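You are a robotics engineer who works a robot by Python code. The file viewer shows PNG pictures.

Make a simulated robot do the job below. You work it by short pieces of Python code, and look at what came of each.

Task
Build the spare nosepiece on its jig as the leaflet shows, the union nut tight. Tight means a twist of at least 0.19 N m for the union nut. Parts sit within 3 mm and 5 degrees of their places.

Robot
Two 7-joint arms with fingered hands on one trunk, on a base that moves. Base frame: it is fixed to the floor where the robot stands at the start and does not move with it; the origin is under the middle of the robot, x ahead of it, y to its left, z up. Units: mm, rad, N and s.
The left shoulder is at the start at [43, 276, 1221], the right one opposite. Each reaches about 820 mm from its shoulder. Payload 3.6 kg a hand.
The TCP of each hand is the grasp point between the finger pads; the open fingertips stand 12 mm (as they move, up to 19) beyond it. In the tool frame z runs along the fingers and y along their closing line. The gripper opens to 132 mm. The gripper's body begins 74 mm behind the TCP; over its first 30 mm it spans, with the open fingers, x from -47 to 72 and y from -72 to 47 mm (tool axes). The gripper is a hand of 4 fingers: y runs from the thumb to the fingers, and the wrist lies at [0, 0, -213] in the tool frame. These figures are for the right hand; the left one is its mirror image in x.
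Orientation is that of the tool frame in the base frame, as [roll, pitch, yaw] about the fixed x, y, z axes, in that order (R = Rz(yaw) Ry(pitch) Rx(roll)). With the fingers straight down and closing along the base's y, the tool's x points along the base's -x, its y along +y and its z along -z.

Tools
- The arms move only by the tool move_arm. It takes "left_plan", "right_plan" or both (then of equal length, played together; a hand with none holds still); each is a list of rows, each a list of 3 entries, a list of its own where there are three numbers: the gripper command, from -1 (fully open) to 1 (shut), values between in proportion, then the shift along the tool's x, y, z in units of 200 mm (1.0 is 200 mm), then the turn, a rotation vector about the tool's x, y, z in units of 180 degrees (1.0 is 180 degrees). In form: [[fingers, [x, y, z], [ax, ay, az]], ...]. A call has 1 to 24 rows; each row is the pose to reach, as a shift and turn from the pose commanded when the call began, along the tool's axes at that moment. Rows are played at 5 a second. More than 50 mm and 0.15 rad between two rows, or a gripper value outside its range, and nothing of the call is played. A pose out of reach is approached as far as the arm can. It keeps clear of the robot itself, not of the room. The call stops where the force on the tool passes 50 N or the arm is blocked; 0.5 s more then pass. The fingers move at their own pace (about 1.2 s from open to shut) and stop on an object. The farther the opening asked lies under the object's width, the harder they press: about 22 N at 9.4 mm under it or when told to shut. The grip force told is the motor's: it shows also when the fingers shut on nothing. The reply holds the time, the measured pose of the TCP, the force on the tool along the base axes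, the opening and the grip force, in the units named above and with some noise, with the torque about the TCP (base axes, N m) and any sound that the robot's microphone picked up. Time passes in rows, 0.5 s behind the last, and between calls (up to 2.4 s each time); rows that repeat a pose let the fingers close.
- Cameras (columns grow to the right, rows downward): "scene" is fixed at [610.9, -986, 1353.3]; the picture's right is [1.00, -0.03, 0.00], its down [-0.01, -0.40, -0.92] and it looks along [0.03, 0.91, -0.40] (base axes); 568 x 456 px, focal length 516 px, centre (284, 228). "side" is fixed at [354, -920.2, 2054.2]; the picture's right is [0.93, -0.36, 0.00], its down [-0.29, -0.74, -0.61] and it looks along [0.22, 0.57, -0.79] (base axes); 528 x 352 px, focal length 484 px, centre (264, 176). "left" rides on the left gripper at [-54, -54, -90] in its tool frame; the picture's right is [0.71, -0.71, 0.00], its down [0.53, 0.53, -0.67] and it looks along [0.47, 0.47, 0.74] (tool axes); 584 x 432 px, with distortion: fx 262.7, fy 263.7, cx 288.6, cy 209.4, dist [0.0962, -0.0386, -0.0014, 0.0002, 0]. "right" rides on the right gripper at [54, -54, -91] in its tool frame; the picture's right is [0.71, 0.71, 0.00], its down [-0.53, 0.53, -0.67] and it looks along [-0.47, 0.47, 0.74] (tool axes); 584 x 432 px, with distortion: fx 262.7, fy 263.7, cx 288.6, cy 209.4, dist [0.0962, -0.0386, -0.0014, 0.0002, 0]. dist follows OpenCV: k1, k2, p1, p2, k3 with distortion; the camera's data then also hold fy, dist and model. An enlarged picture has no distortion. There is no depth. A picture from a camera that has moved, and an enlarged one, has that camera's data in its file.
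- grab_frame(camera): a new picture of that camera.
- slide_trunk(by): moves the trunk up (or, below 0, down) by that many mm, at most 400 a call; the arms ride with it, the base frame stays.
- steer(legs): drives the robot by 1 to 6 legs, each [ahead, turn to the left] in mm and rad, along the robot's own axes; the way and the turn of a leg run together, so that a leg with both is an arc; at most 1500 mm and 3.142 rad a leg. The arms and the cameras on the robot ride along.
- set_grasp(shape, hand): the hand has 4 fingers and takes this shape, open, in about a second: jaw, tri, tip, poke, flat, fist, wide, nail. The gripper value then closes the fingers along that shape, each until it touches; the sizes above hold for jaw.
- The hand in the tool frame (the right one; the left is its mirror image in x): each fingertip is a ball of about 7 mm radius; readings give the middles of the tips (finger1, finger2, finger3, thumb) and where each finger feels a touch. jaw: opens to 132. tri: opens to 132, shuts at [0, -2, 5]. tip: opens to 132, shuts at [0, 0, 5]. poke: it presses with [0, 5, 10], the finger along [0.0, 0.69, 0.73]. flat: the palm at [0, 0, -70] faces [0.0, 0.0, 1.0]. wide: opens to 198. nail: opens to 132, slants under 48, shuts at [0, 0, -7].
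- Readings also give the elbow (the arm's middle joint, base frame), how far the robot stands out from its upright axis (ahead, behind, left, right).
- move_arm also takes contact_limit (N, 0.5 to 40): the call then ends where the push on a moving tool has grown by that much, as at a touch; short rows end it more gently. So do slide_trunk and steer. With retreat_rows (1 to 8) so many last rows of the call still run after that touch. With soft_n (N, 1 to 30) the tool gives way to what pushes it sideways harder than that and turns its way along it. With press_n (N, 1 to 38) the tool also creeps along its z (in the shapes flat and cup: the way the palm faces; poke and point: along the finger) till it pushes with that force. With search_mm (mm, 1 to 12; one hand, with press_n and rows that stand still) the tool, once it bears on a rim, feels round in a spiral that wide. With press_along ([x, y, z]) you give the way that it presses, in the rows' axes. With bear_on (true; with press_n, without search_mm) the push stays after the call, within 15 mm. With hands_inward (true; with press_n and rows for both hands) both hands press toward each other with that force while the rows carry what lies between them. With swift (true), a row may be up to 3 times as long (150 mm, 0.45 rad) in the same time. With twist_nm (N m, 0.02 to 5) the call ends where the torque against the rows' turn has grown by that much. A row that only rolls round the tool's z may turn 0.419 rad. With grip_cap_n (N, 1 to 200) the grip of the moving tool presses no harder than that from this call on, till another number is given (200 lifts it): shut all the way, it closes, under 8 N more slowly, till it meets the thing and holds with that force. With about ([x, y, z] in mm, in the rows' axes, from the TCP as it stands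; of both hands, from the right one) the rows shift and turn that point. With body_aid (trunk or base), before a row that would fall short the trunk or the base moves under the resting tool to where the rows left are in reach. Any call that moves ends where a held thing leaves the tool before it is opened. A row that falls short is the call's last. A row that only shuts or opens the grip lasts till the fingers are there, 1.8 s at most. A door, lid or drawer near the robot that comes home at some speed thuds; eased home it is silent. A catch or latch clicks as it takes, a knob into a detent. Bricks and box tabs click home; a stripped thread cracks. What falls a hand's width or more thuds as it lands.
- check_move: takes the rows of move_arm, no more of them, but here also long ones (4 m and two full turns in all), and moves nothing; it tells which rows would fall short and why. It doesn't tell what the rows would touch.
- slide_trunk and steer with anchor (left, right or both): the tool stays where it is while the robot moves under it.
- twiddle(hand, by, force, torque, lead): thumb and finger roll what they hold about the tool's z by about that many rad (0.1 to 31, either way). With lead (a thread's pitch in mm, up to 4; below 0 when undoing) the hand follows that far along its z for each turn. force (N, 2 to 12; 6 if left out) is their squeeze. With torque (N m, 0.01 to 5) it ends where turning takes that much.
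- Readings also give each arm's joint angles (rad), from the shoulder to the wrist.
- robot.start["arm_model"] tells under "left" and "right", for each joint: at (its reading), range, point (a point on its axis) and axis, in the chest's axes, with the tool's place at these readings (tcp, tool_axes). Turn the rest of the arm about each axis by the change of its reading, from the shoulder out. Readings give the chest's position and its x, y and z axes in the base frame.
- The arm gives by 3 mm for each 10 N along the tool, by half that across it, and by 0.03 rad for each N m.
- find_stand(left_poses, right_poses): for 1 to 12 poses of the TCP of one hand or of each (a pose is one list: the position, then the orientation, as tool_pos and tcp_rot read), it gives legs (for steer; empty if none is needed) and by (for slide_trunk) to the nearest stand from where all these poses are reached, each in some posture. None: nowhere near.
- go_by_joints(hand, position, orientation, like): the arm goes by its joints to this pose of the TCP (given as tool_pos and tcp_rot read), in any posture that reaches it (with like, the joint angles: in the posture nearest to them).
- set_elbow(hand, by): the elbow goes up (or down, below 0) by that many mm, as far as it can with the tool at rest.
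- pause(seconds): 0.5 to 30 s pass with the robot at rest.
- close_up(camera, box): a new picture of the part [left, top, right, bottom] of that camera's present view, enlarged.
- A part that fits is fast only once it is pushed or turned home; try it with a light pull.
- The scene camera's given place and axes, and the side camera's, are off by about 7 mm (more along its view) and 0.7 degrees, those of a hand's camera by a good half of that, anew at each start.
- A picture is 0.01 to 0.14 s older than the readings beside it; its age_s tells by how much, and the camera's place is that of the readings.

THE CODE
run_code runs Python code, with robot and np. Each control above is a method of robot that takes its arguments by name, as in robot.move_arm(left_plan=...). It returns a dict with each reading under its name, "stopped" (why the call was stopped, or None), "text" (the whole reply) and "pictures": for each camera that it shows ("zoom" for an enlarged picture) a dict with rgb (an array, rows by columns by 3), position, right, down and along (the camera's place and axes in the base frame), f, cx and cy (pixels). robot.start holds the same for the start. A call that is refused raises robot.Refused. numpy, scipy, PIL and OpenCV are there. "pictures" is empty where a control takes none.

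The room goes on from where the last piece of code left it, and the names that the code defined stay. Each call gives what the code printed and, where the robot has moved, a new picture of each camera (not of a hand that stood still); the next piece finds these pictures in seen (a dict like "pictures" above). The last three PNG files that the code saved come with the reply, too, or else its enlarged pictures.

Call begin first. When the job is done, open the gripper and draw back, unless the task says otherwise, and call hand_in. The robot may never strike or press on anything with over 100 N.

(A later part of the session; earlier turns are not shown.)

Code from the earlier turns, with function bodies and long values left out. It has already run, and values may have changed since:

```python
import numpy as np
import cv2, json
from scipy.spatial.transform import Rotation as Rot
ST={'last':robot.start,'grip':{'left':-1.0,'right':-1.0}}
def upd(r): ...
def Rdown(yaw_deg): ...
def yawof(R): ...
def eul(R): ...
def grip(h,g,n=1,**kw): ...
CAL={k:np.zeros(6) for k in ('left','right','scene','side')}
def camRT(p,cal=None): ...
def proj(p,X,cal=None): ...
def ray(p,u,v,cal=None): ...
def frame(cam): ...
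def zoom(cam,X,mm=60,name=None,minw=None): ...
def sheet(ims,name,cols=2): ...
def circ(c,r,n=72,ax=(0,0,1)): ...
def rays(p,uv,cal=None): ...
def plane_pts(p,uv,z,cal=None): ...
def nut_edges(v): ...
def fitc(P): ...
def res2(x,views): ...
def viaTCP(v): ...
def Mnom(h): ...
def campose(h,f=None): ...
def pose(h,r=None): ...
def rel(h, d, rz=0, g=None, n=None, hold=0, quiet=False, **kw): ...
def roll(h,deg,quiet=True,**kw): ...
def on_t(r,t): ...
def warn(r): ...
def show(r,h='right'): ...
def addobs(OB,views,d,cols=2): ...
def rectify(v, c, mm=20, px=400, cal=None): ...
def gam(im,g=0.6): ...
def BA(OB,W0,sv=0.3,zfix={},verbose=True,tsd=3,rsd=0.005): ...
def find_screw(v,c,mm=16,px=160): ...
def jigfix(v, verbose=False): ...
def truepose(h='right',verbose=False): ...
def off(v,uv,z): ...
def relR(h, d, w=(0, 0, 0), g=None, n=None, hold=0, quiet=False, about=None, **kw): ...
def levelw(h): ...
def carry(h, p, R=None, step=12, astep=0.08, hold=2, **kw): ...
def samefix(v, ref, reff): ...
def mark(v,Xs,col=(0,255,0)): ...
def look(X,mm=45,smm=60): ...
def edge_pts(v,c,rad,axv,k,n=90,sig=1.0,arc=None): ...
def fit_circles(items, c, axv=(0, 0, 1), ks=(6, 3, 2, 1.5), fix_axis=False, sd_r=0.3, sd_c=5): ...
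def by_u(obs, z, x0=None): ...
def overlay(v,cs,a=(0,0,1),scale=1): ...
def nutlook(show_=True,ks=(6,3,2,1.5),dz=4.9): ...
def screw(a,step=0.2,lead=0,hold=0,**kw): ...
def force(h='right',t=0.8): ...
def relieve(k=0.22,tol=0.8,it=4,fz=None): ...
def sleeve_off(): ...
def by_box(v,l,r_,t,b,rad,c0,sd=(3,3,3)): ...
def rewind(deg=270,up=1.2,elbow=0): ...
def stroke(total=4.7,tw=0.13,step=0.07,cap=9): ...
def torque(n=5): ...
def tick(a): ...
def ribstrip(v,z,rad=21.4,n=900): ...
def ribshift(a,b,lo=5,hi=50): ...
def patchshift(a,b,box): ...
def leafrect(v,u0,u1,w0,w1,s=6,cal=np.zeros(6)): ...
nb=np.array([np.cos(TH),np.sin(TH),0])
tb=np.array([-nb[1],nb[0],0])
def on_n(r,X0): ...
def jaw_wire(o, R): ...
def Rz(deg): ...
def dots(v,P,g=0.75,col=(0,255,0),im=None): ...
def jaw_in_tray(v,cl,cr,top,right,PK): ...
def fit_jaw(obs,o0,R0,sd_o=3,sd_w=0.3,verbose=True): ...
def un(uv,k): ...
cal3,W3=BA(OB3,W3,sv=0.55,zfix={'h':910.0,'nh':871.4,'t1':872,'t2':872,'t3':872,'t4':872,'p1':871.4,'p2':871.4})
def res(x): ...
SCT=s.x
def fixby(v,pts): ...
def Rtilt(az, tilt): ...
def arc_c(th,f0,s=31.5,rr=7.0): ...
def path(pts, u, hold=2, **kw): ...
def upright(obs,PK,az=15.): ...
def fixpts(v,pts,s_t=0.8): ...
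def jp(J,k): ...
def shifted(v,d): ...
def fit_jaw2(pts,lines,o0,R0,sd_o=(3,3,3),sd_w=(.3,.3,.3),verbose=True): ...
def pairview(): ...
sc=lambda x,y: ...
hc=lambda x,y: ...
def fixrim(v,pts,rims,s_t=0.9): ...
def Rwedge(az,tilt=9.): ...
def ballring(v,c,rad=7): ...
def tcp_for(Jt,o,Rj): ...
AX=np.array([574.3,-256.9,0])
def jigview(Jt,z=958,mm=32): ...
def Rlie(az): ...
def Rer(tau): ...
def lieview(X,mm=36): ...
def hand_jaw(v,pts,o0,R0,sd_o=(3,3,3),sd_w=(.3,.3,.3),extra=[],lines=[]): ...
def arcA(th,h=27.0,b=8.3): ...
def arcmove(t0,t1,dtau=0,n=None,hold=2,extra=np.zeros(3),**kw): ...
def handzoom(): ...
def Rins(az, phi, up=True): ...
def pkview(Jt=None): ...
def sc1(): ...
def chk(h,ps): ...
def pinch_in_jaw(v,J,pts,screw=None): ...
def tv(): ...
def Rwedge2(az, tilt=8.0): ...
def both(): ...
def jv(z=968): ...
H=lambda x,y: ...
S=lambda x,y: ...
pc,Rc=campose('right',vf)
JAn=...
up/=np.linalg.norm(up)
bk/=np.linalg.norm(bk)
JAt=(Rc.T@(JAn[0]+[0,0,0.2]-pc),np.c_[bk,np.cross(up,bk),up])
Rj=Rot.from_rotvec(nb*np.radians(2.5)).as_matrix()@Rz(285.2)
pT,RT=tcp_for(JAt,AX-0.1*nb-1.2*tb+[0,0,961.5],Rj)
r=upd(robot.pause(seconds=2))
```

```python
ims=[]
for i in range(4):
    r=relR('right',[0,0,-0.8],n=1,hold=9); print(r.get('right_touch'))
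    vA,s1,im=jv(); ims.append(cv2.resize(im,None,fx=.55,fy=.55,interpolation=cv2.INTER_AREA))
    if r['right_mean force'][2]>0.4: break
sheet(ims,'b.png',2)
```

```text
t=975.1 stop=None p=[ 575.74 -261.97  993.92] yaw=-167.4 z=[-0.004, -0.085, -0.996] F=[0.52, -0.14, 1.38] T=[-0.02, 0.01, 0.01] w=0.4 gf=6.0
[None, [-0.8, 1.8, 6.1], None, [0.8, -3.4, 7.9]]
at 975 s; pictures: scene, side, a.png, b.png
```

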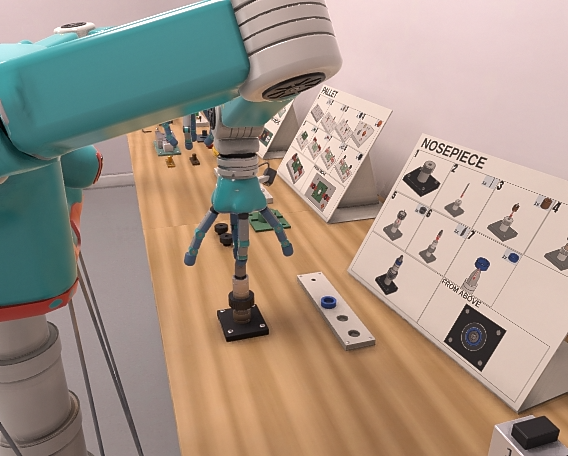

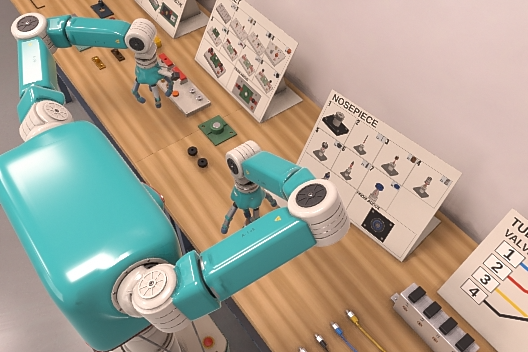

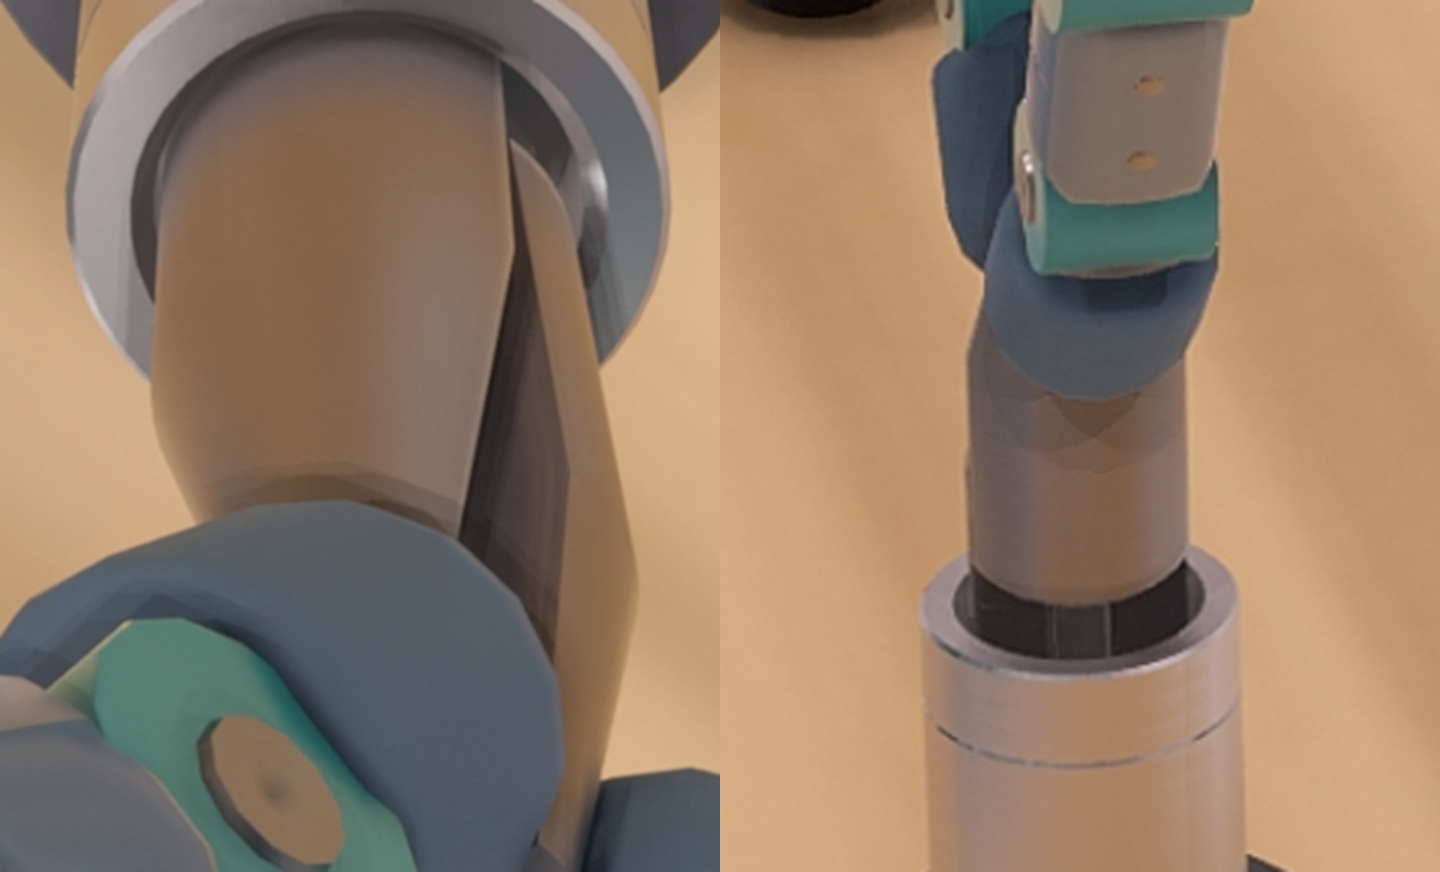

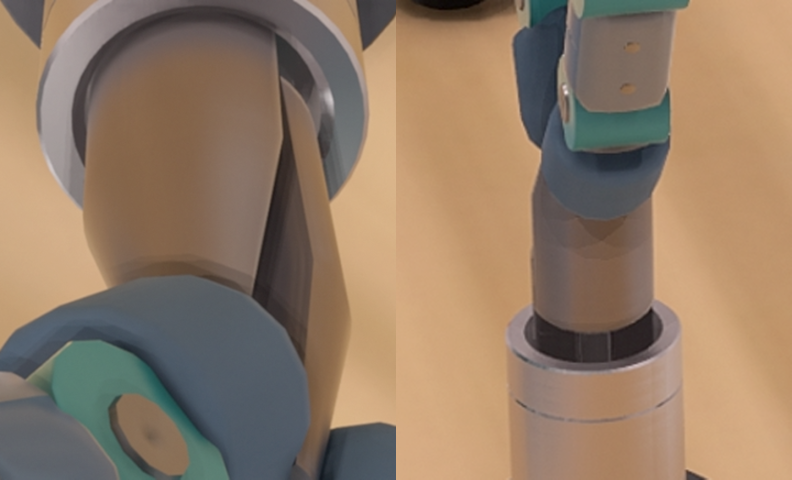

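```python
r=relR('right',0.15*nb+[0,0,0.8],n=1,hold=8); print(r.get('right_touch'))
vA,s1,im=jv()
```

```text
t=977.0 stop=None p=[ 575.74 -261.97  993.92] yaw=-167.4 z=[-0.004, -0.085, -0.996] F=[0.39, 0.07, 1.5] T=[0.0, -0.01, -0.01] w=0.4 gf=5.6
[None, [0.1, 2.0, 5.2], None, [0.7, -3.4, 6.9]]
at 977 s; pictures: scene, side, a.png
```

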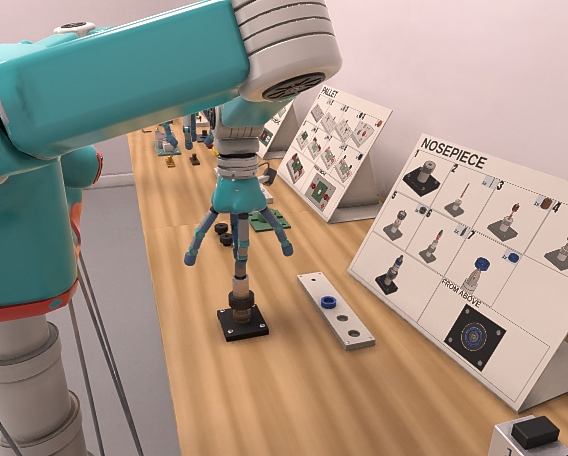

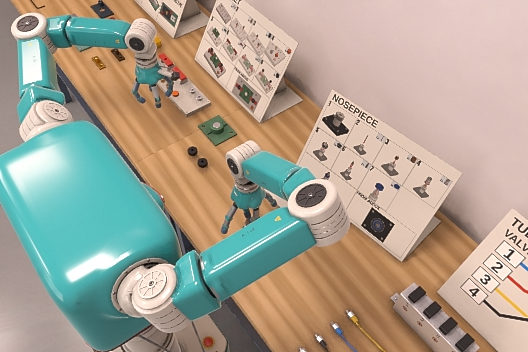

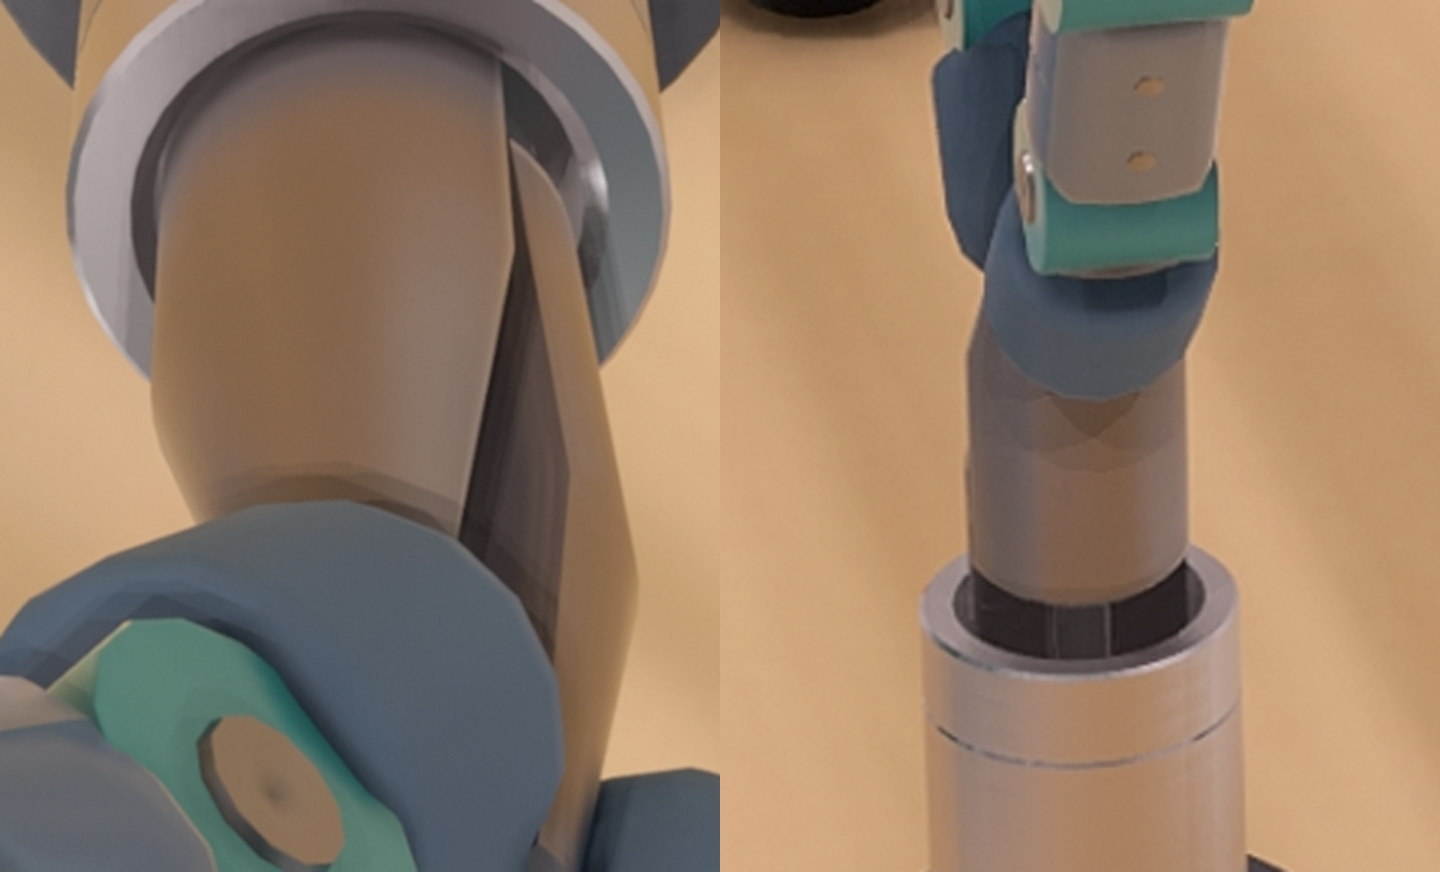

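```python
for i in range(3):
    r=relR('right',[0,0,0.5],n=1,hold=8); print(r.get('right_touch'))
    if r['right_mean force'][2]<0.3: break
vA,s1,im=jv()
```

```text
t=978.9 stop=None p=[ 576.53 -261.81  994.16] yaw=-167.4 z=[-0.004, -0.085, -0.996] F=[0.18, 0.03, -0.03] T=[0.0, -0.01, -0.01] w=0.4 gf=5.7
[None, [0.0, 1.6, 6.3], None, [0.0, -2.7, 5.6]]
at 979 s; pictures: scene, side, a.png
```

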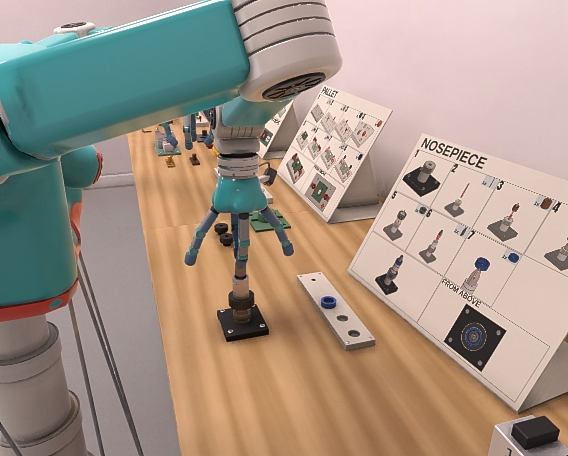

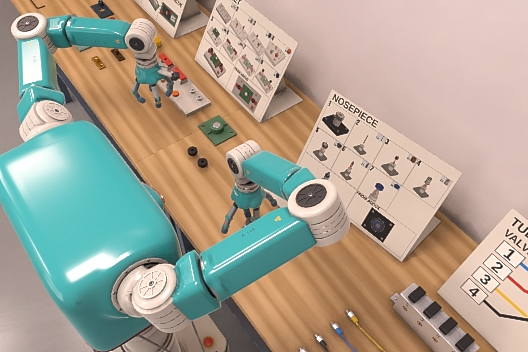

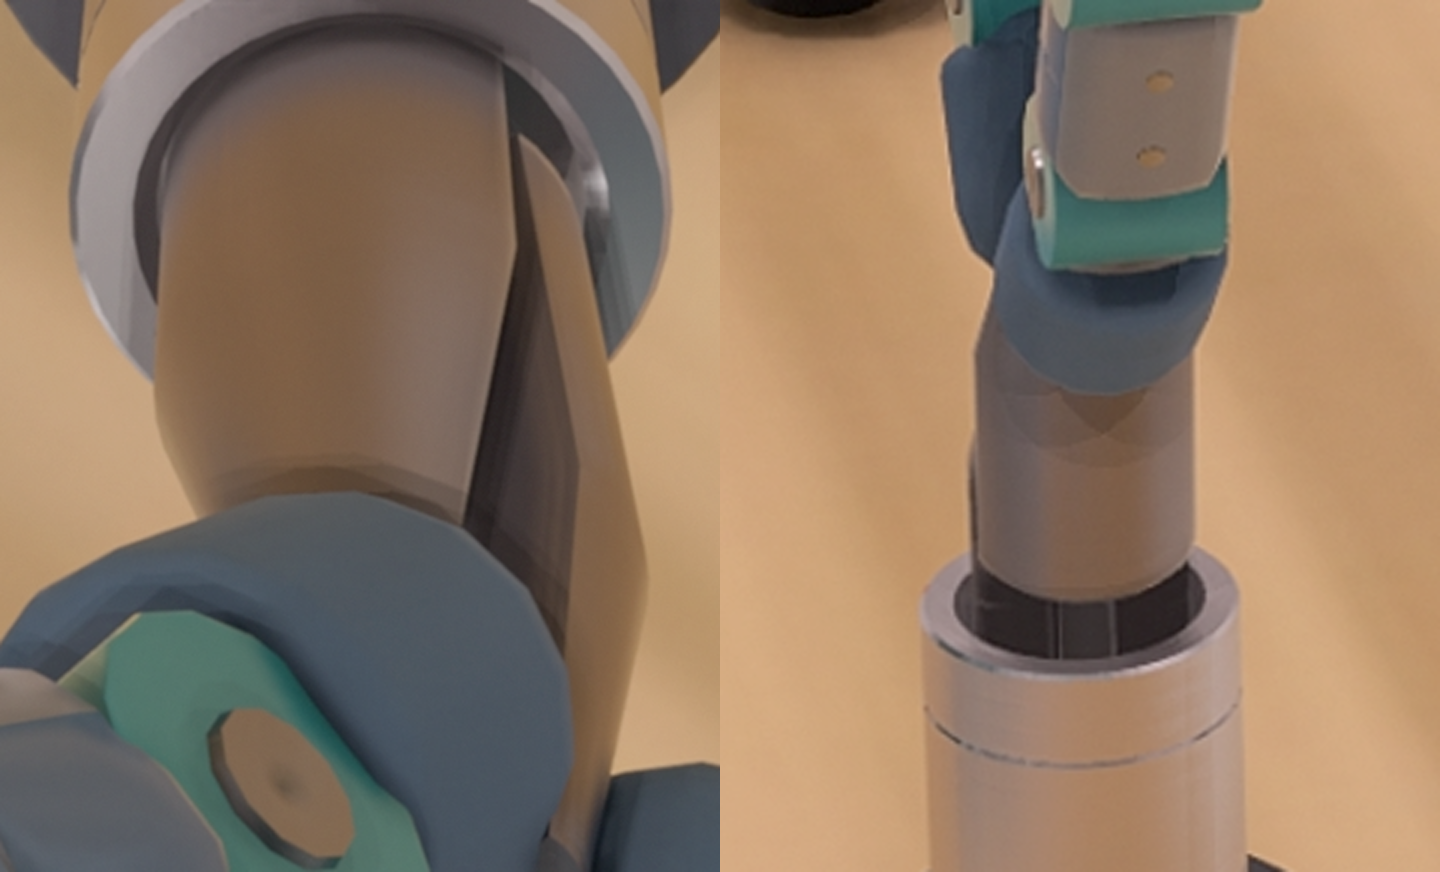

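```python
r=relR('right',-0.5*nb,n=1,hold=8); print(r.get('right_touch'))
vA,s1,im=jv()
```

```text
t=980.8 stop=None p=[ 574.54 -262.53  993.94] yaw=-167.4 z=[-0.004, -0.084, -0.996] F=[-0.13, -0.02, -0.34] T=[-0.01, -0.01, 0.02] w=0.4 gf=5.8
[None, [0.2, 2.4, 6.7], None, [0.2, -3.6, 6.1]]
at 981 s; pictures: scene, side, a.png
```

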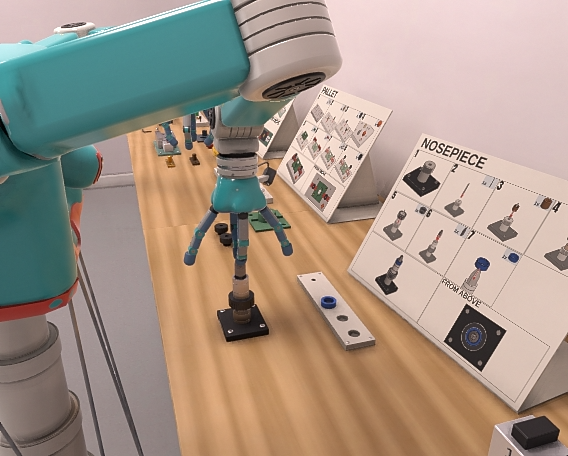

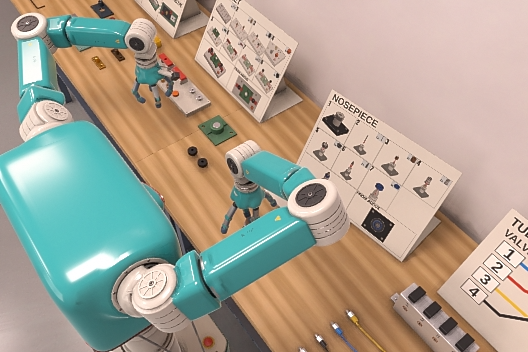

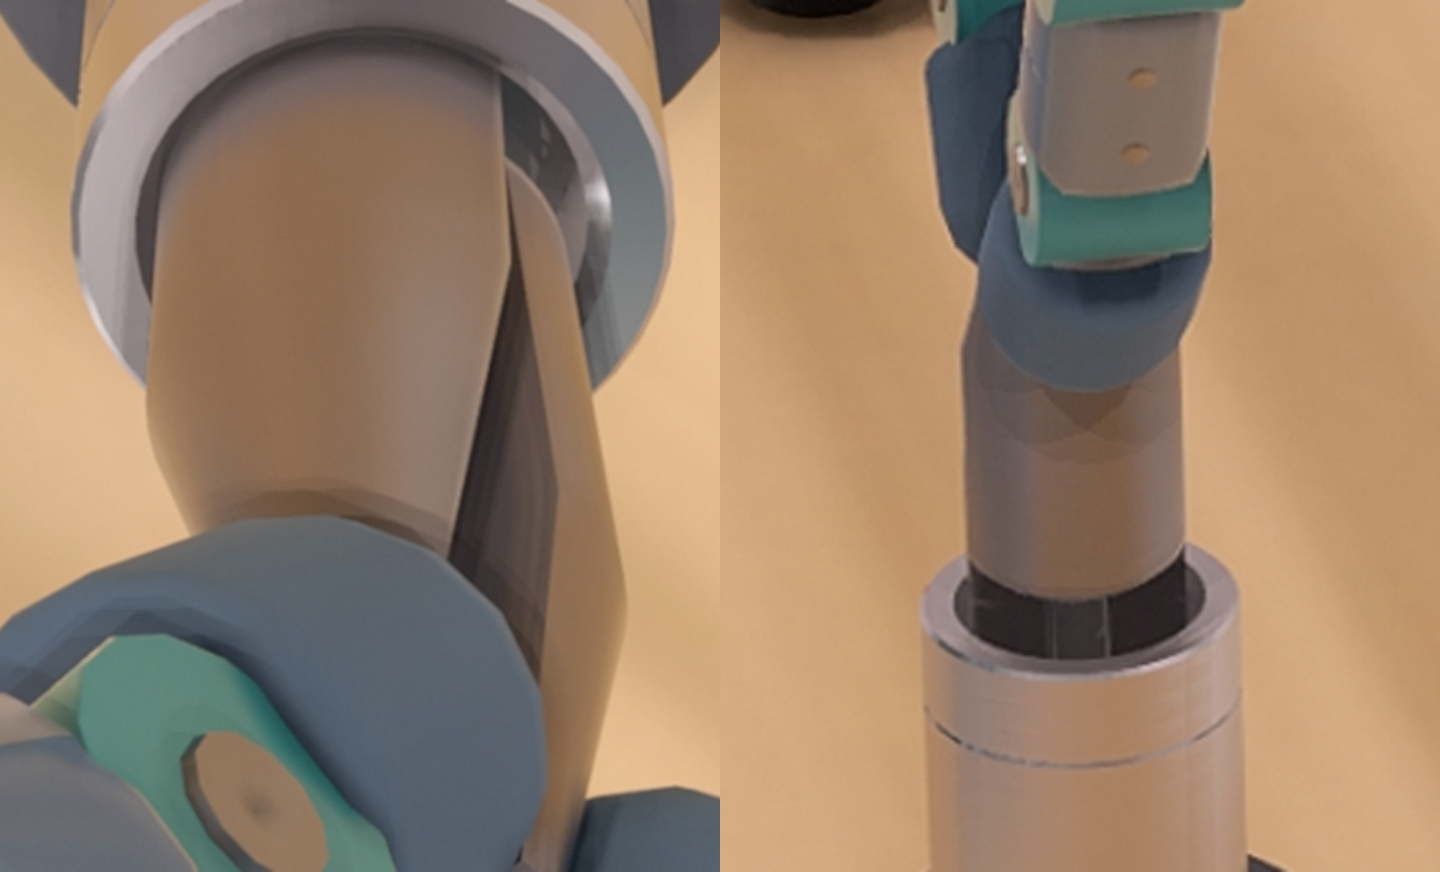

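```python
p_old=pose('right')[0]
for i in range(3):
    r=relR('right',0.2*nb-0.05*tb,n=1,hold=6)
    if np.linalg.norm(pose('right')[0]-p_old)>0.15: break
vA,s1,im=jv()
```

```text
t=982.3 stop=None p=[ 574.78 -261.24  995.11] yaw=-167.4 z=[-0.003, -0.085, -0.996] F=[0.17, 0.12, -0.4] T=[-0.01, -0.02, 0.06] w=0.4 gf=5.7
at 982 s; pictures: scene, side, a.png
```

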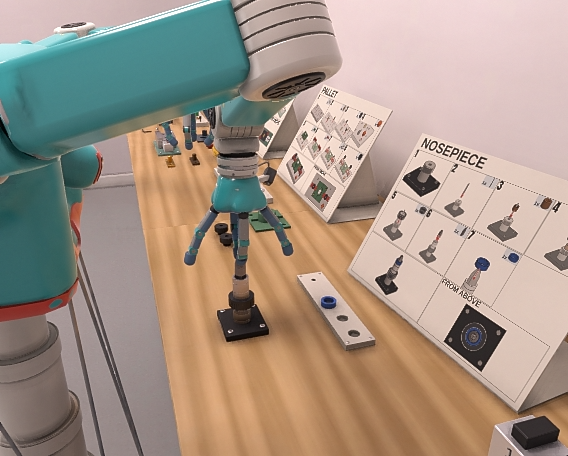

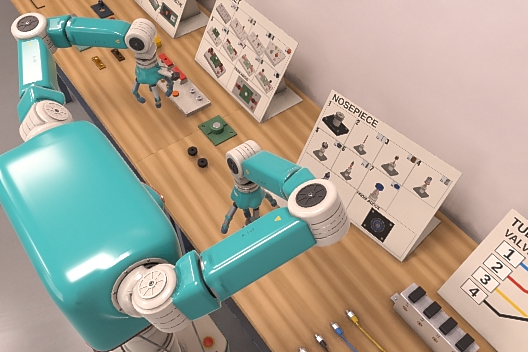

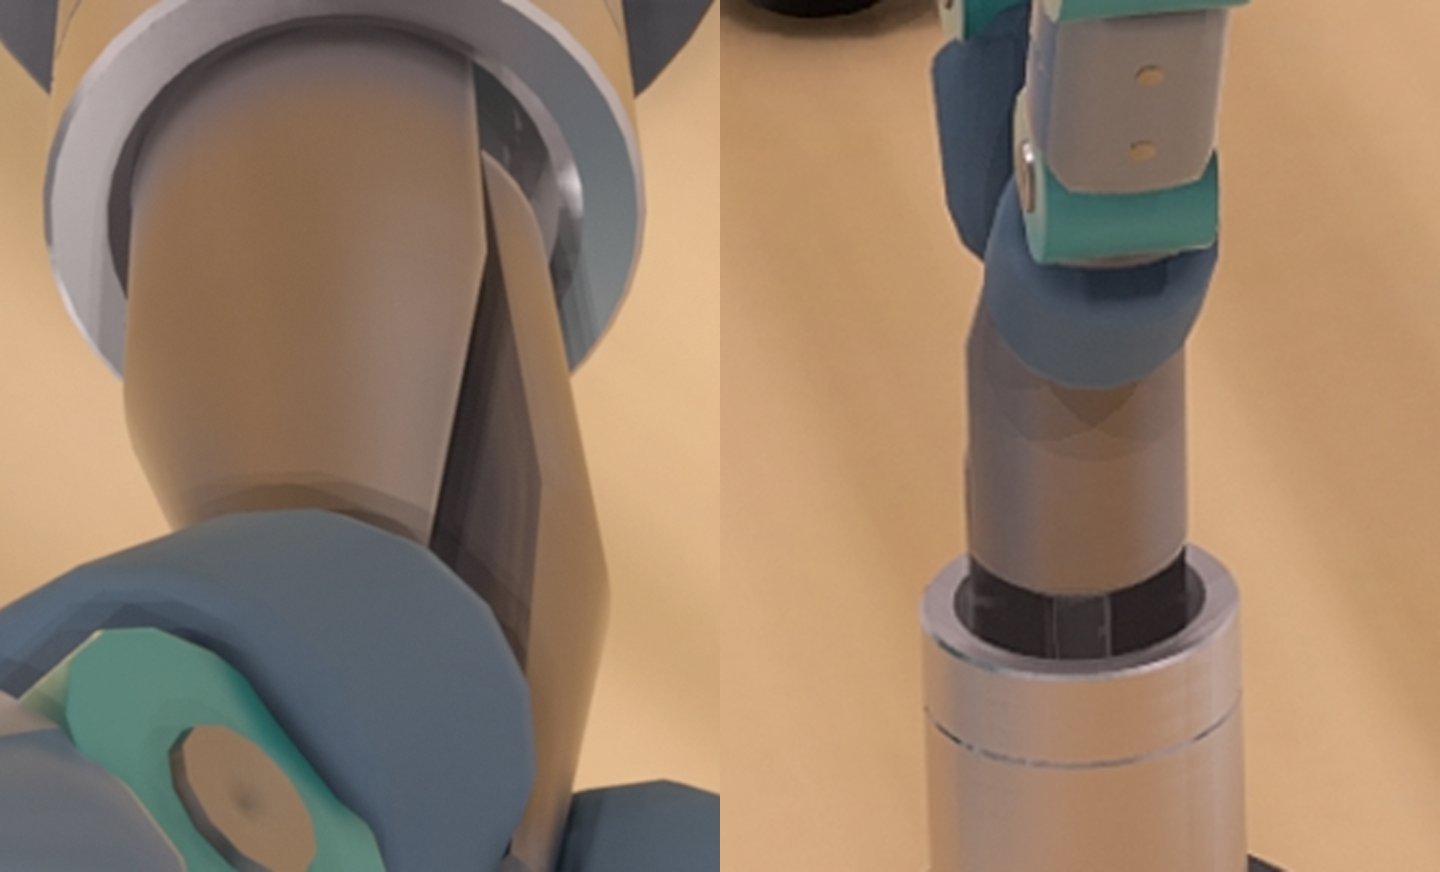

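```python
r=grip('right',0.8,4); show(r,'right'); print([l for l in r['text'].split('\n') if 'sound' in l or 'hear' in l or 'mic' in l])
vA,s1,im=jv()
```

```text
t=984.1 stop=None p=[ 574.76 -261.33  995.11] yaw=-167.4 z=[-0.003, -0.085, -0.996] F=[0.1, -0.18, 0.0] T=[0.03, 0.02, 0.03] w=13.3 gf=0.1
[]
at 984 s; pictures: scene, right, side, a.png
```

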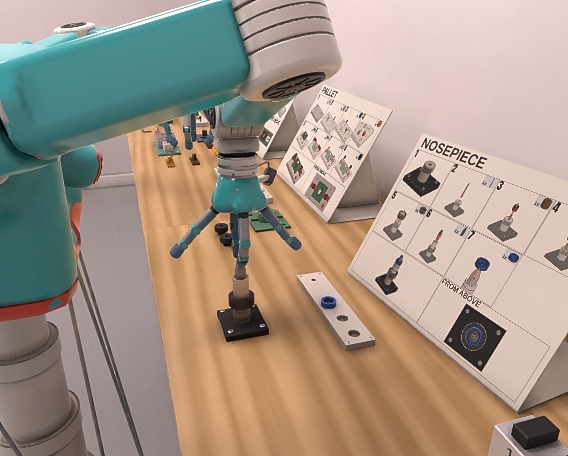

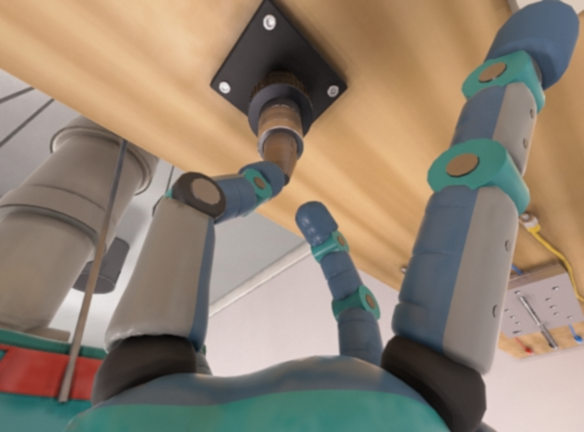

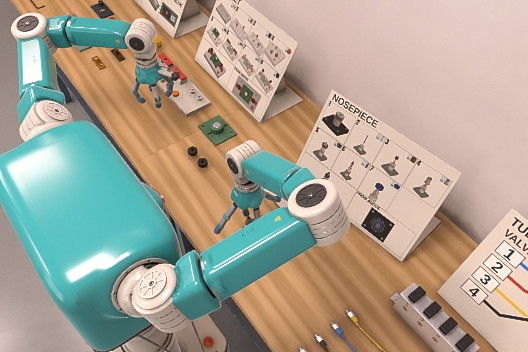

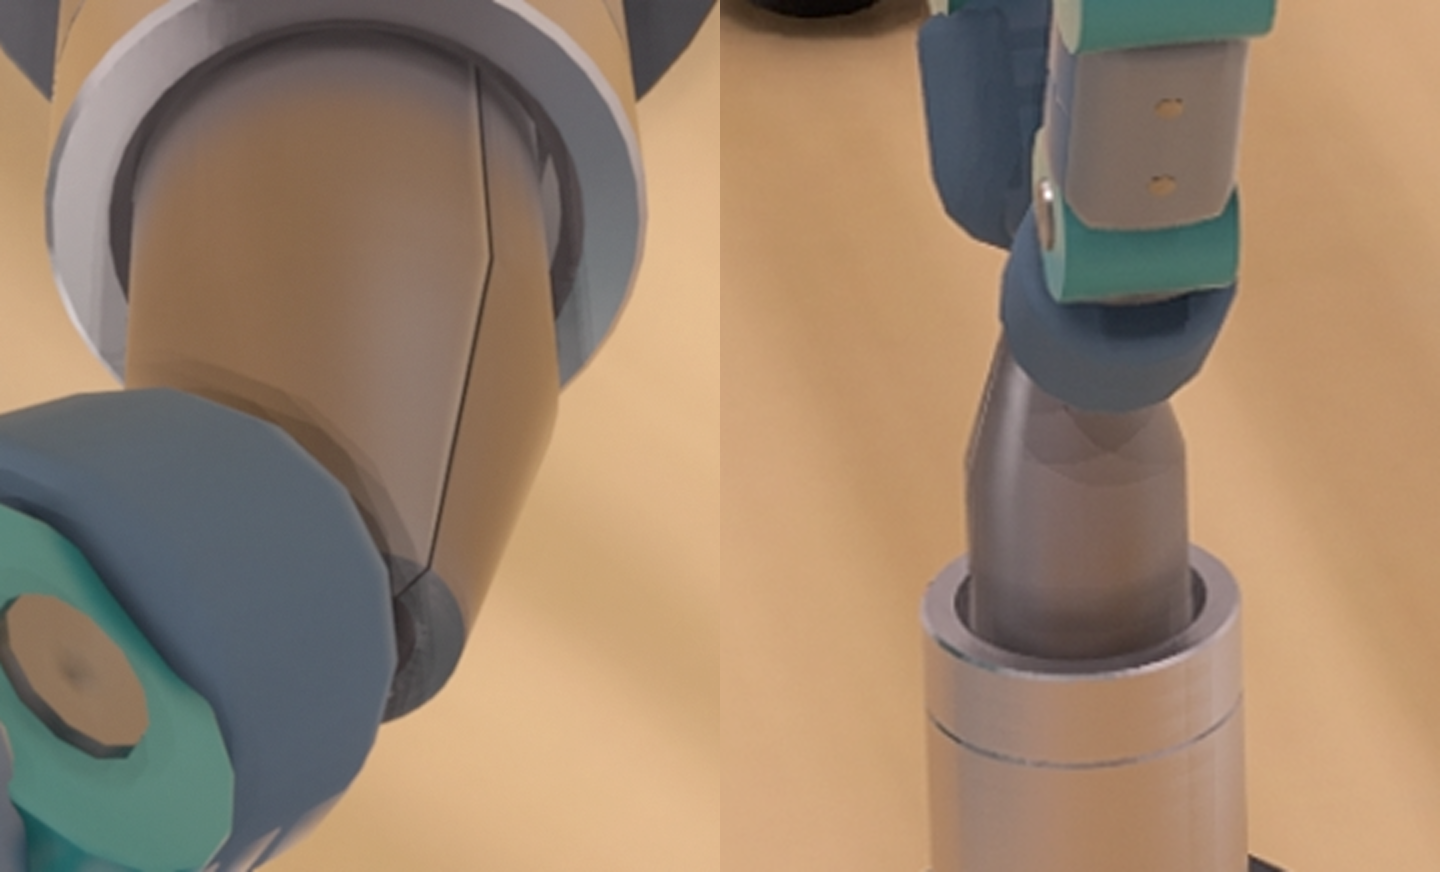

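```python
r=relR('right',[0,0,25],n=4,hold=1)
r=carry('right',[585,-250,1030],Rdown(165),step=20,astep=0.1)
vA,s1=look(AX+[0,0,970],36,36)
z7=dict(robot.close_up(camera='scene',box=[440,235,530,307])['pictures']['zoom']); z8=dict(robot.close_up(camera='scene',box=[425,280,535,378])['pictures']['zoom'])
sheet([gam(vA['rgb'],.8),gam(s1['rgb'],.8),z7['rgb'],z8['rgb']],'a.png',2)
```

```text
t=985.2 stop=None p=[ 575.52 -262.32 1019.02] yaw=-167.3 z=[-0.002, -0.086, -0.996] F=[0.6, -0.5, 0.7] T=[0.03, -0.01, -0.04] w=13.3 gf=0.0
t=987.3 stop=None p=[ 584.57 -251.61 1029.71] yaw=164.9 z=[-0.005, 0.002, -1.0] F=[0.39, 0.26, -0.01] T=[0.02, -0.03, 0.02] w=13.3 gf=0.1
screws 3 rms 0.28 shift [-0.22  1.29  0.14]
at 987 s; pictures: scene, right, side, a.png
```

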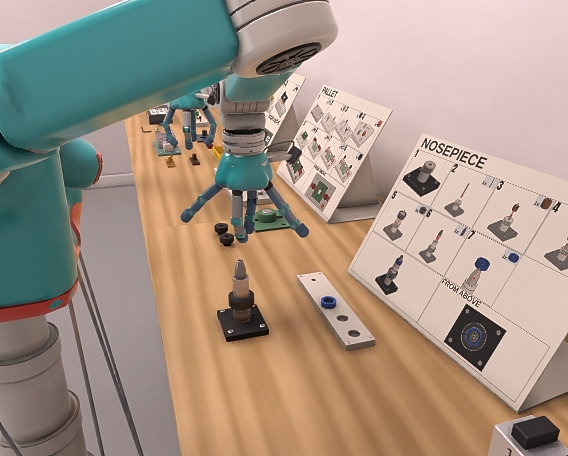

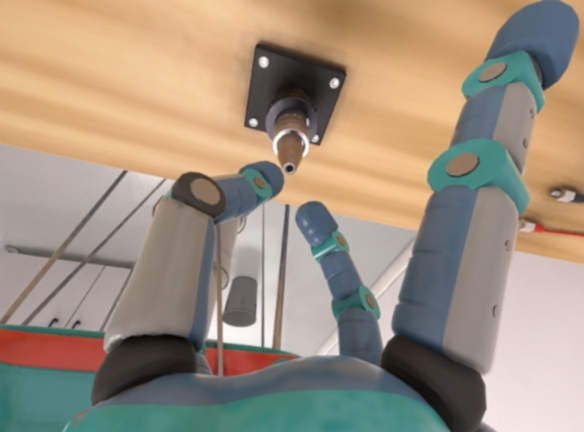

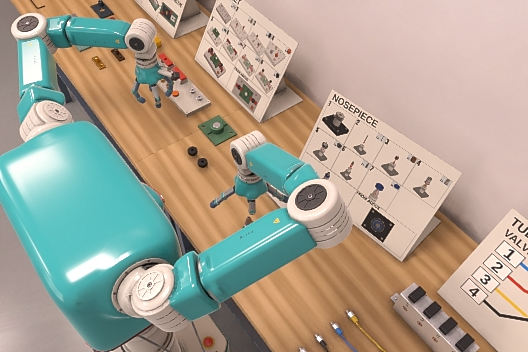

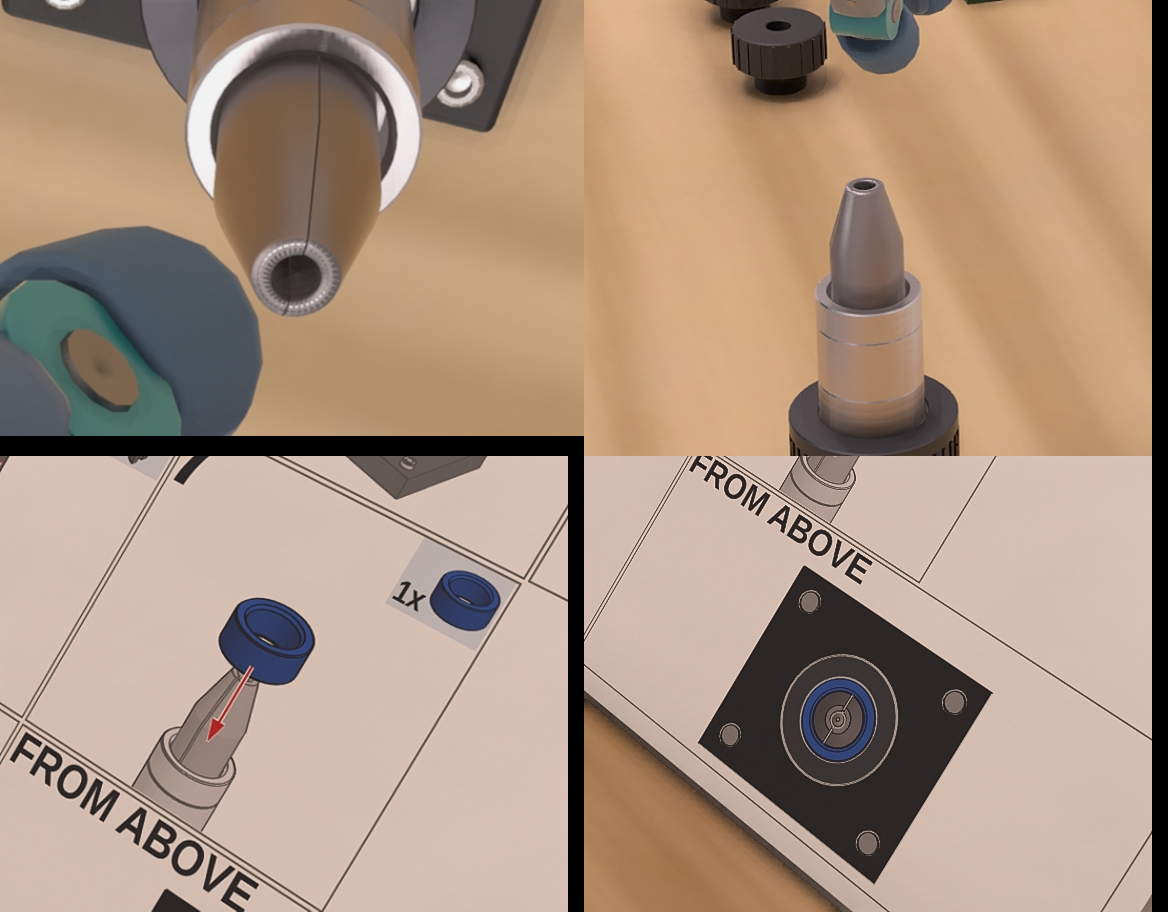

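```python
a=off(vA,(306,243),980.7)[1]; b=off(vA,(286,315),980.7)[1]; print('top line az',np.degrees(np.arctan2(*(a-b)[1::-1])),((a+b)/2-AX))
for uv in ((319.5,62),(319,120)):
    o,d=ray(vA,*uv); o2=o[:2]-AX[:2]; d2=d[:2]; A_=d2@d2; B_=o2@d2; s=(-B_-np.sqrt(B_**2-A_*(o2@o2-8.9**2)))/A_; P=o+s*d; print('side',np.degrees(np.arctan2(P[1]-AX[1],P[0]-AX[0])),P[2])
r=carry('right',[640,-260,1060],Rdown(150),step=25,astep=0.12)
r=upd(robot.set_grasp(shape='jaw',hand='right')); ST['grip']['right']=-1
r=grip('right',0.3,5); print(r['right_grip_width'],r['right_fingertips'])
CAL['scene']=SCT
RING=np.array([729.3,-215.1,881.4])
r=carry('right',RING+[0,0,40],Rdown(150),step=25); print(r['right_elbow'])
vA=zoom('right',RING,40); s1=zoom('scene',RING,32)
sheet([cv2.resize(dots(v,np.vstack([circ(RING,13.5,30),circ(RING-[0,0,10],13.5,30)])),None,fx=1.4,fy=1.4) for v in (vA,s1)],'a.png',2)
```

```text
top line az 16.82048577689783 [ -0.58   0.78 980.7 ]
side 21.66352371471737 952.3475312134317
side 22.057498568462467 965.158479403595
t=988.8 stop=None p=[ 640.91 -257.77 1060.43] yaw=150.3 z=[0.003, 0.002, -1.0] F=[-0.09, -0.13, -0.37] T=[0.01, -0.02, 0.0] w=13.3 gf=0.0
46.2 [[30.0, 0.2, 5.4], [-0.1, 29.7, 5.2], [-29.2, 0.0, 4.8], [0.6, -30.0, 4.5]]
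t=995.4 stop=None p=[ 729.04 -217.19  920.99] yaw=149.8 z=[-0.002, -0.002, -1.0] F=[0.2, -0.28, -0.47] T=[-0.04, 0.03, 0.0] w=46.2 gf=0.2
[634.7, -464.8, 1250.1]
at 995 s; pictures: scene, right, side, a.png
```

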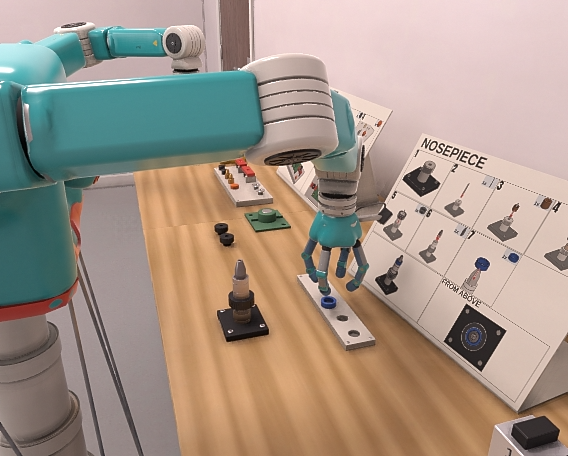

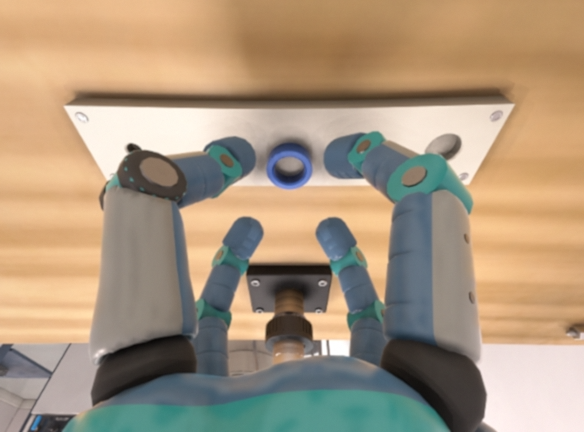

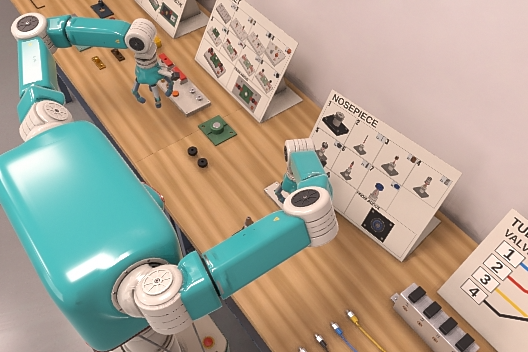

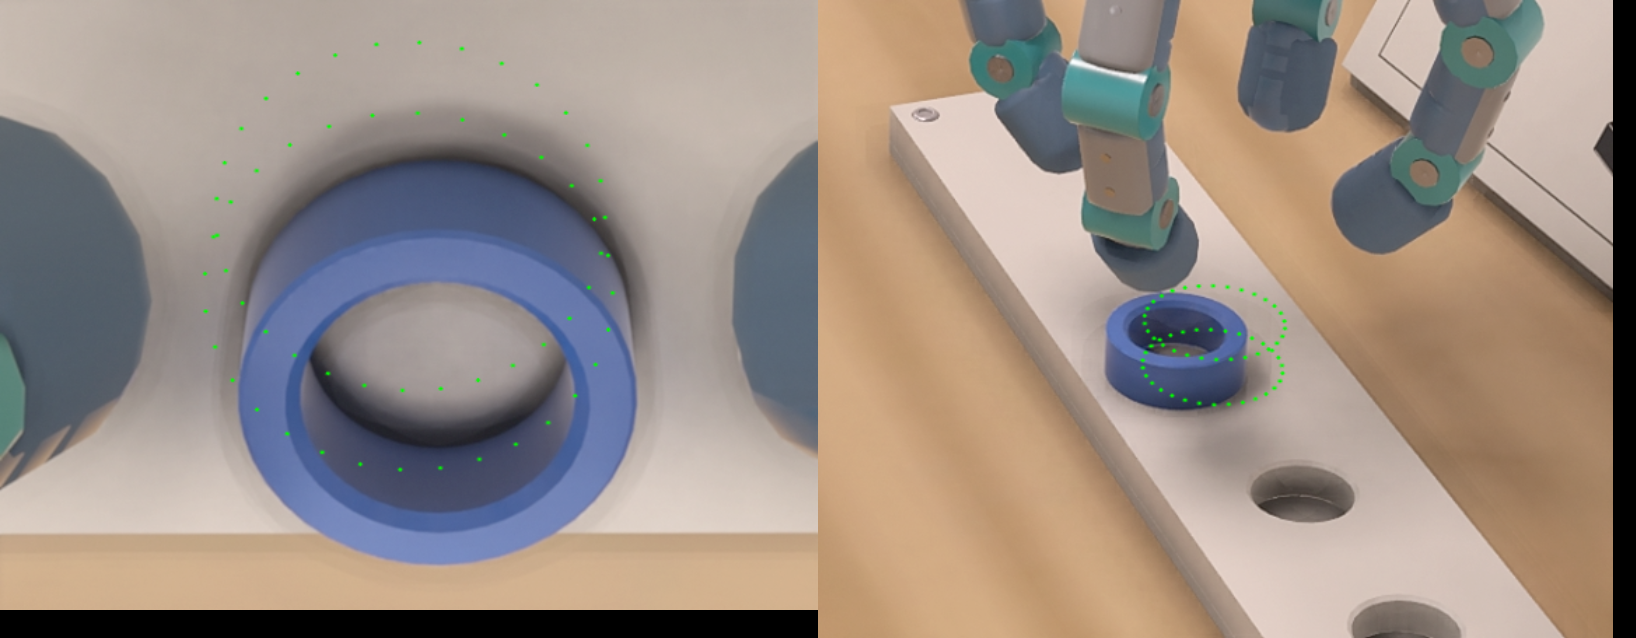

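```python
print(W3)
print(pose('right'))
```

```text
{'h': array([ 574.4 , -256.86,  909.97]), 's1': array([ 607.77, -280.1 ,  874.56]), 's2': array([ 557.1 , -294.04,  873.85]), 's3': array([ 540.68, -233.5 ,  874.01]), 's4': array([ 591.42, -219.77,  873.73]), 'tip': array([ 705.43, -128.35,  938.73]), 'nh': array([ 705.62, -128.19,  871.39]), 't1': array([ 719.03, -105.  ,  872.05]), 't2': array([ 682.23, -115.04,  871.99]), 'bush': array([ 717.52, -171.94,  887.18]), 'ring': array([ 722.76, -218.67,  879.98]), 't3': array([ 738.99, -325.72,  871.92]), 't4': array([ 775.79, -315.72,  871.98]), 'p1': array([ 740.92, -258.69,  871.45]), 'p2': array([ 752.62, -302.24,  871.44])}
(array([ 729.04, -217.19,  920.99]), array([[ 0.86, -0.5 , -0.  ],
       [-0.5 , -0.86, -0.  ],
       [-0.  ,  0.  , -1.  ]]))
at 995 s; pictures: none, as the robot has not moved
```

```python
RING=np.array([722.8,-218.6,881.4])
grip('right',0.4,3)
carry('right',[722.8,-218.6,905],Rdown(150))
vA=zoom('right',RING,45); s1=zoom('scene',RING,50)
P=np.vstack([circ(RING,13.5,36),circ(RING-[0,0,10],13.5,36)])
sheet([dots(vA,P),dots(s1,P),gam(vA['rgb'],.75),gam(s1['rgb'],.75)],'a.png')
print(pose('right'))
```

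```text
t=997.7 stop=None p=[ 722.3  -216.3   905.36] yaw=149.8 z=[-0.0, -0.002, -1.0] F=[0.28, -0.35, -0.2] T=[0.01, -0.03, 0.0] w=38.6 gf=0.1
(array([ 722.3 , -216.3 ,  905.36]), array([[ 0.86, -0.5 , -0.  ],
       [-0.5 , -0.86, -0.  ],
       [ 0.  ,  0.  , -1.  ]]))
at 998 s; pictures: scene, right, side, a.png
```

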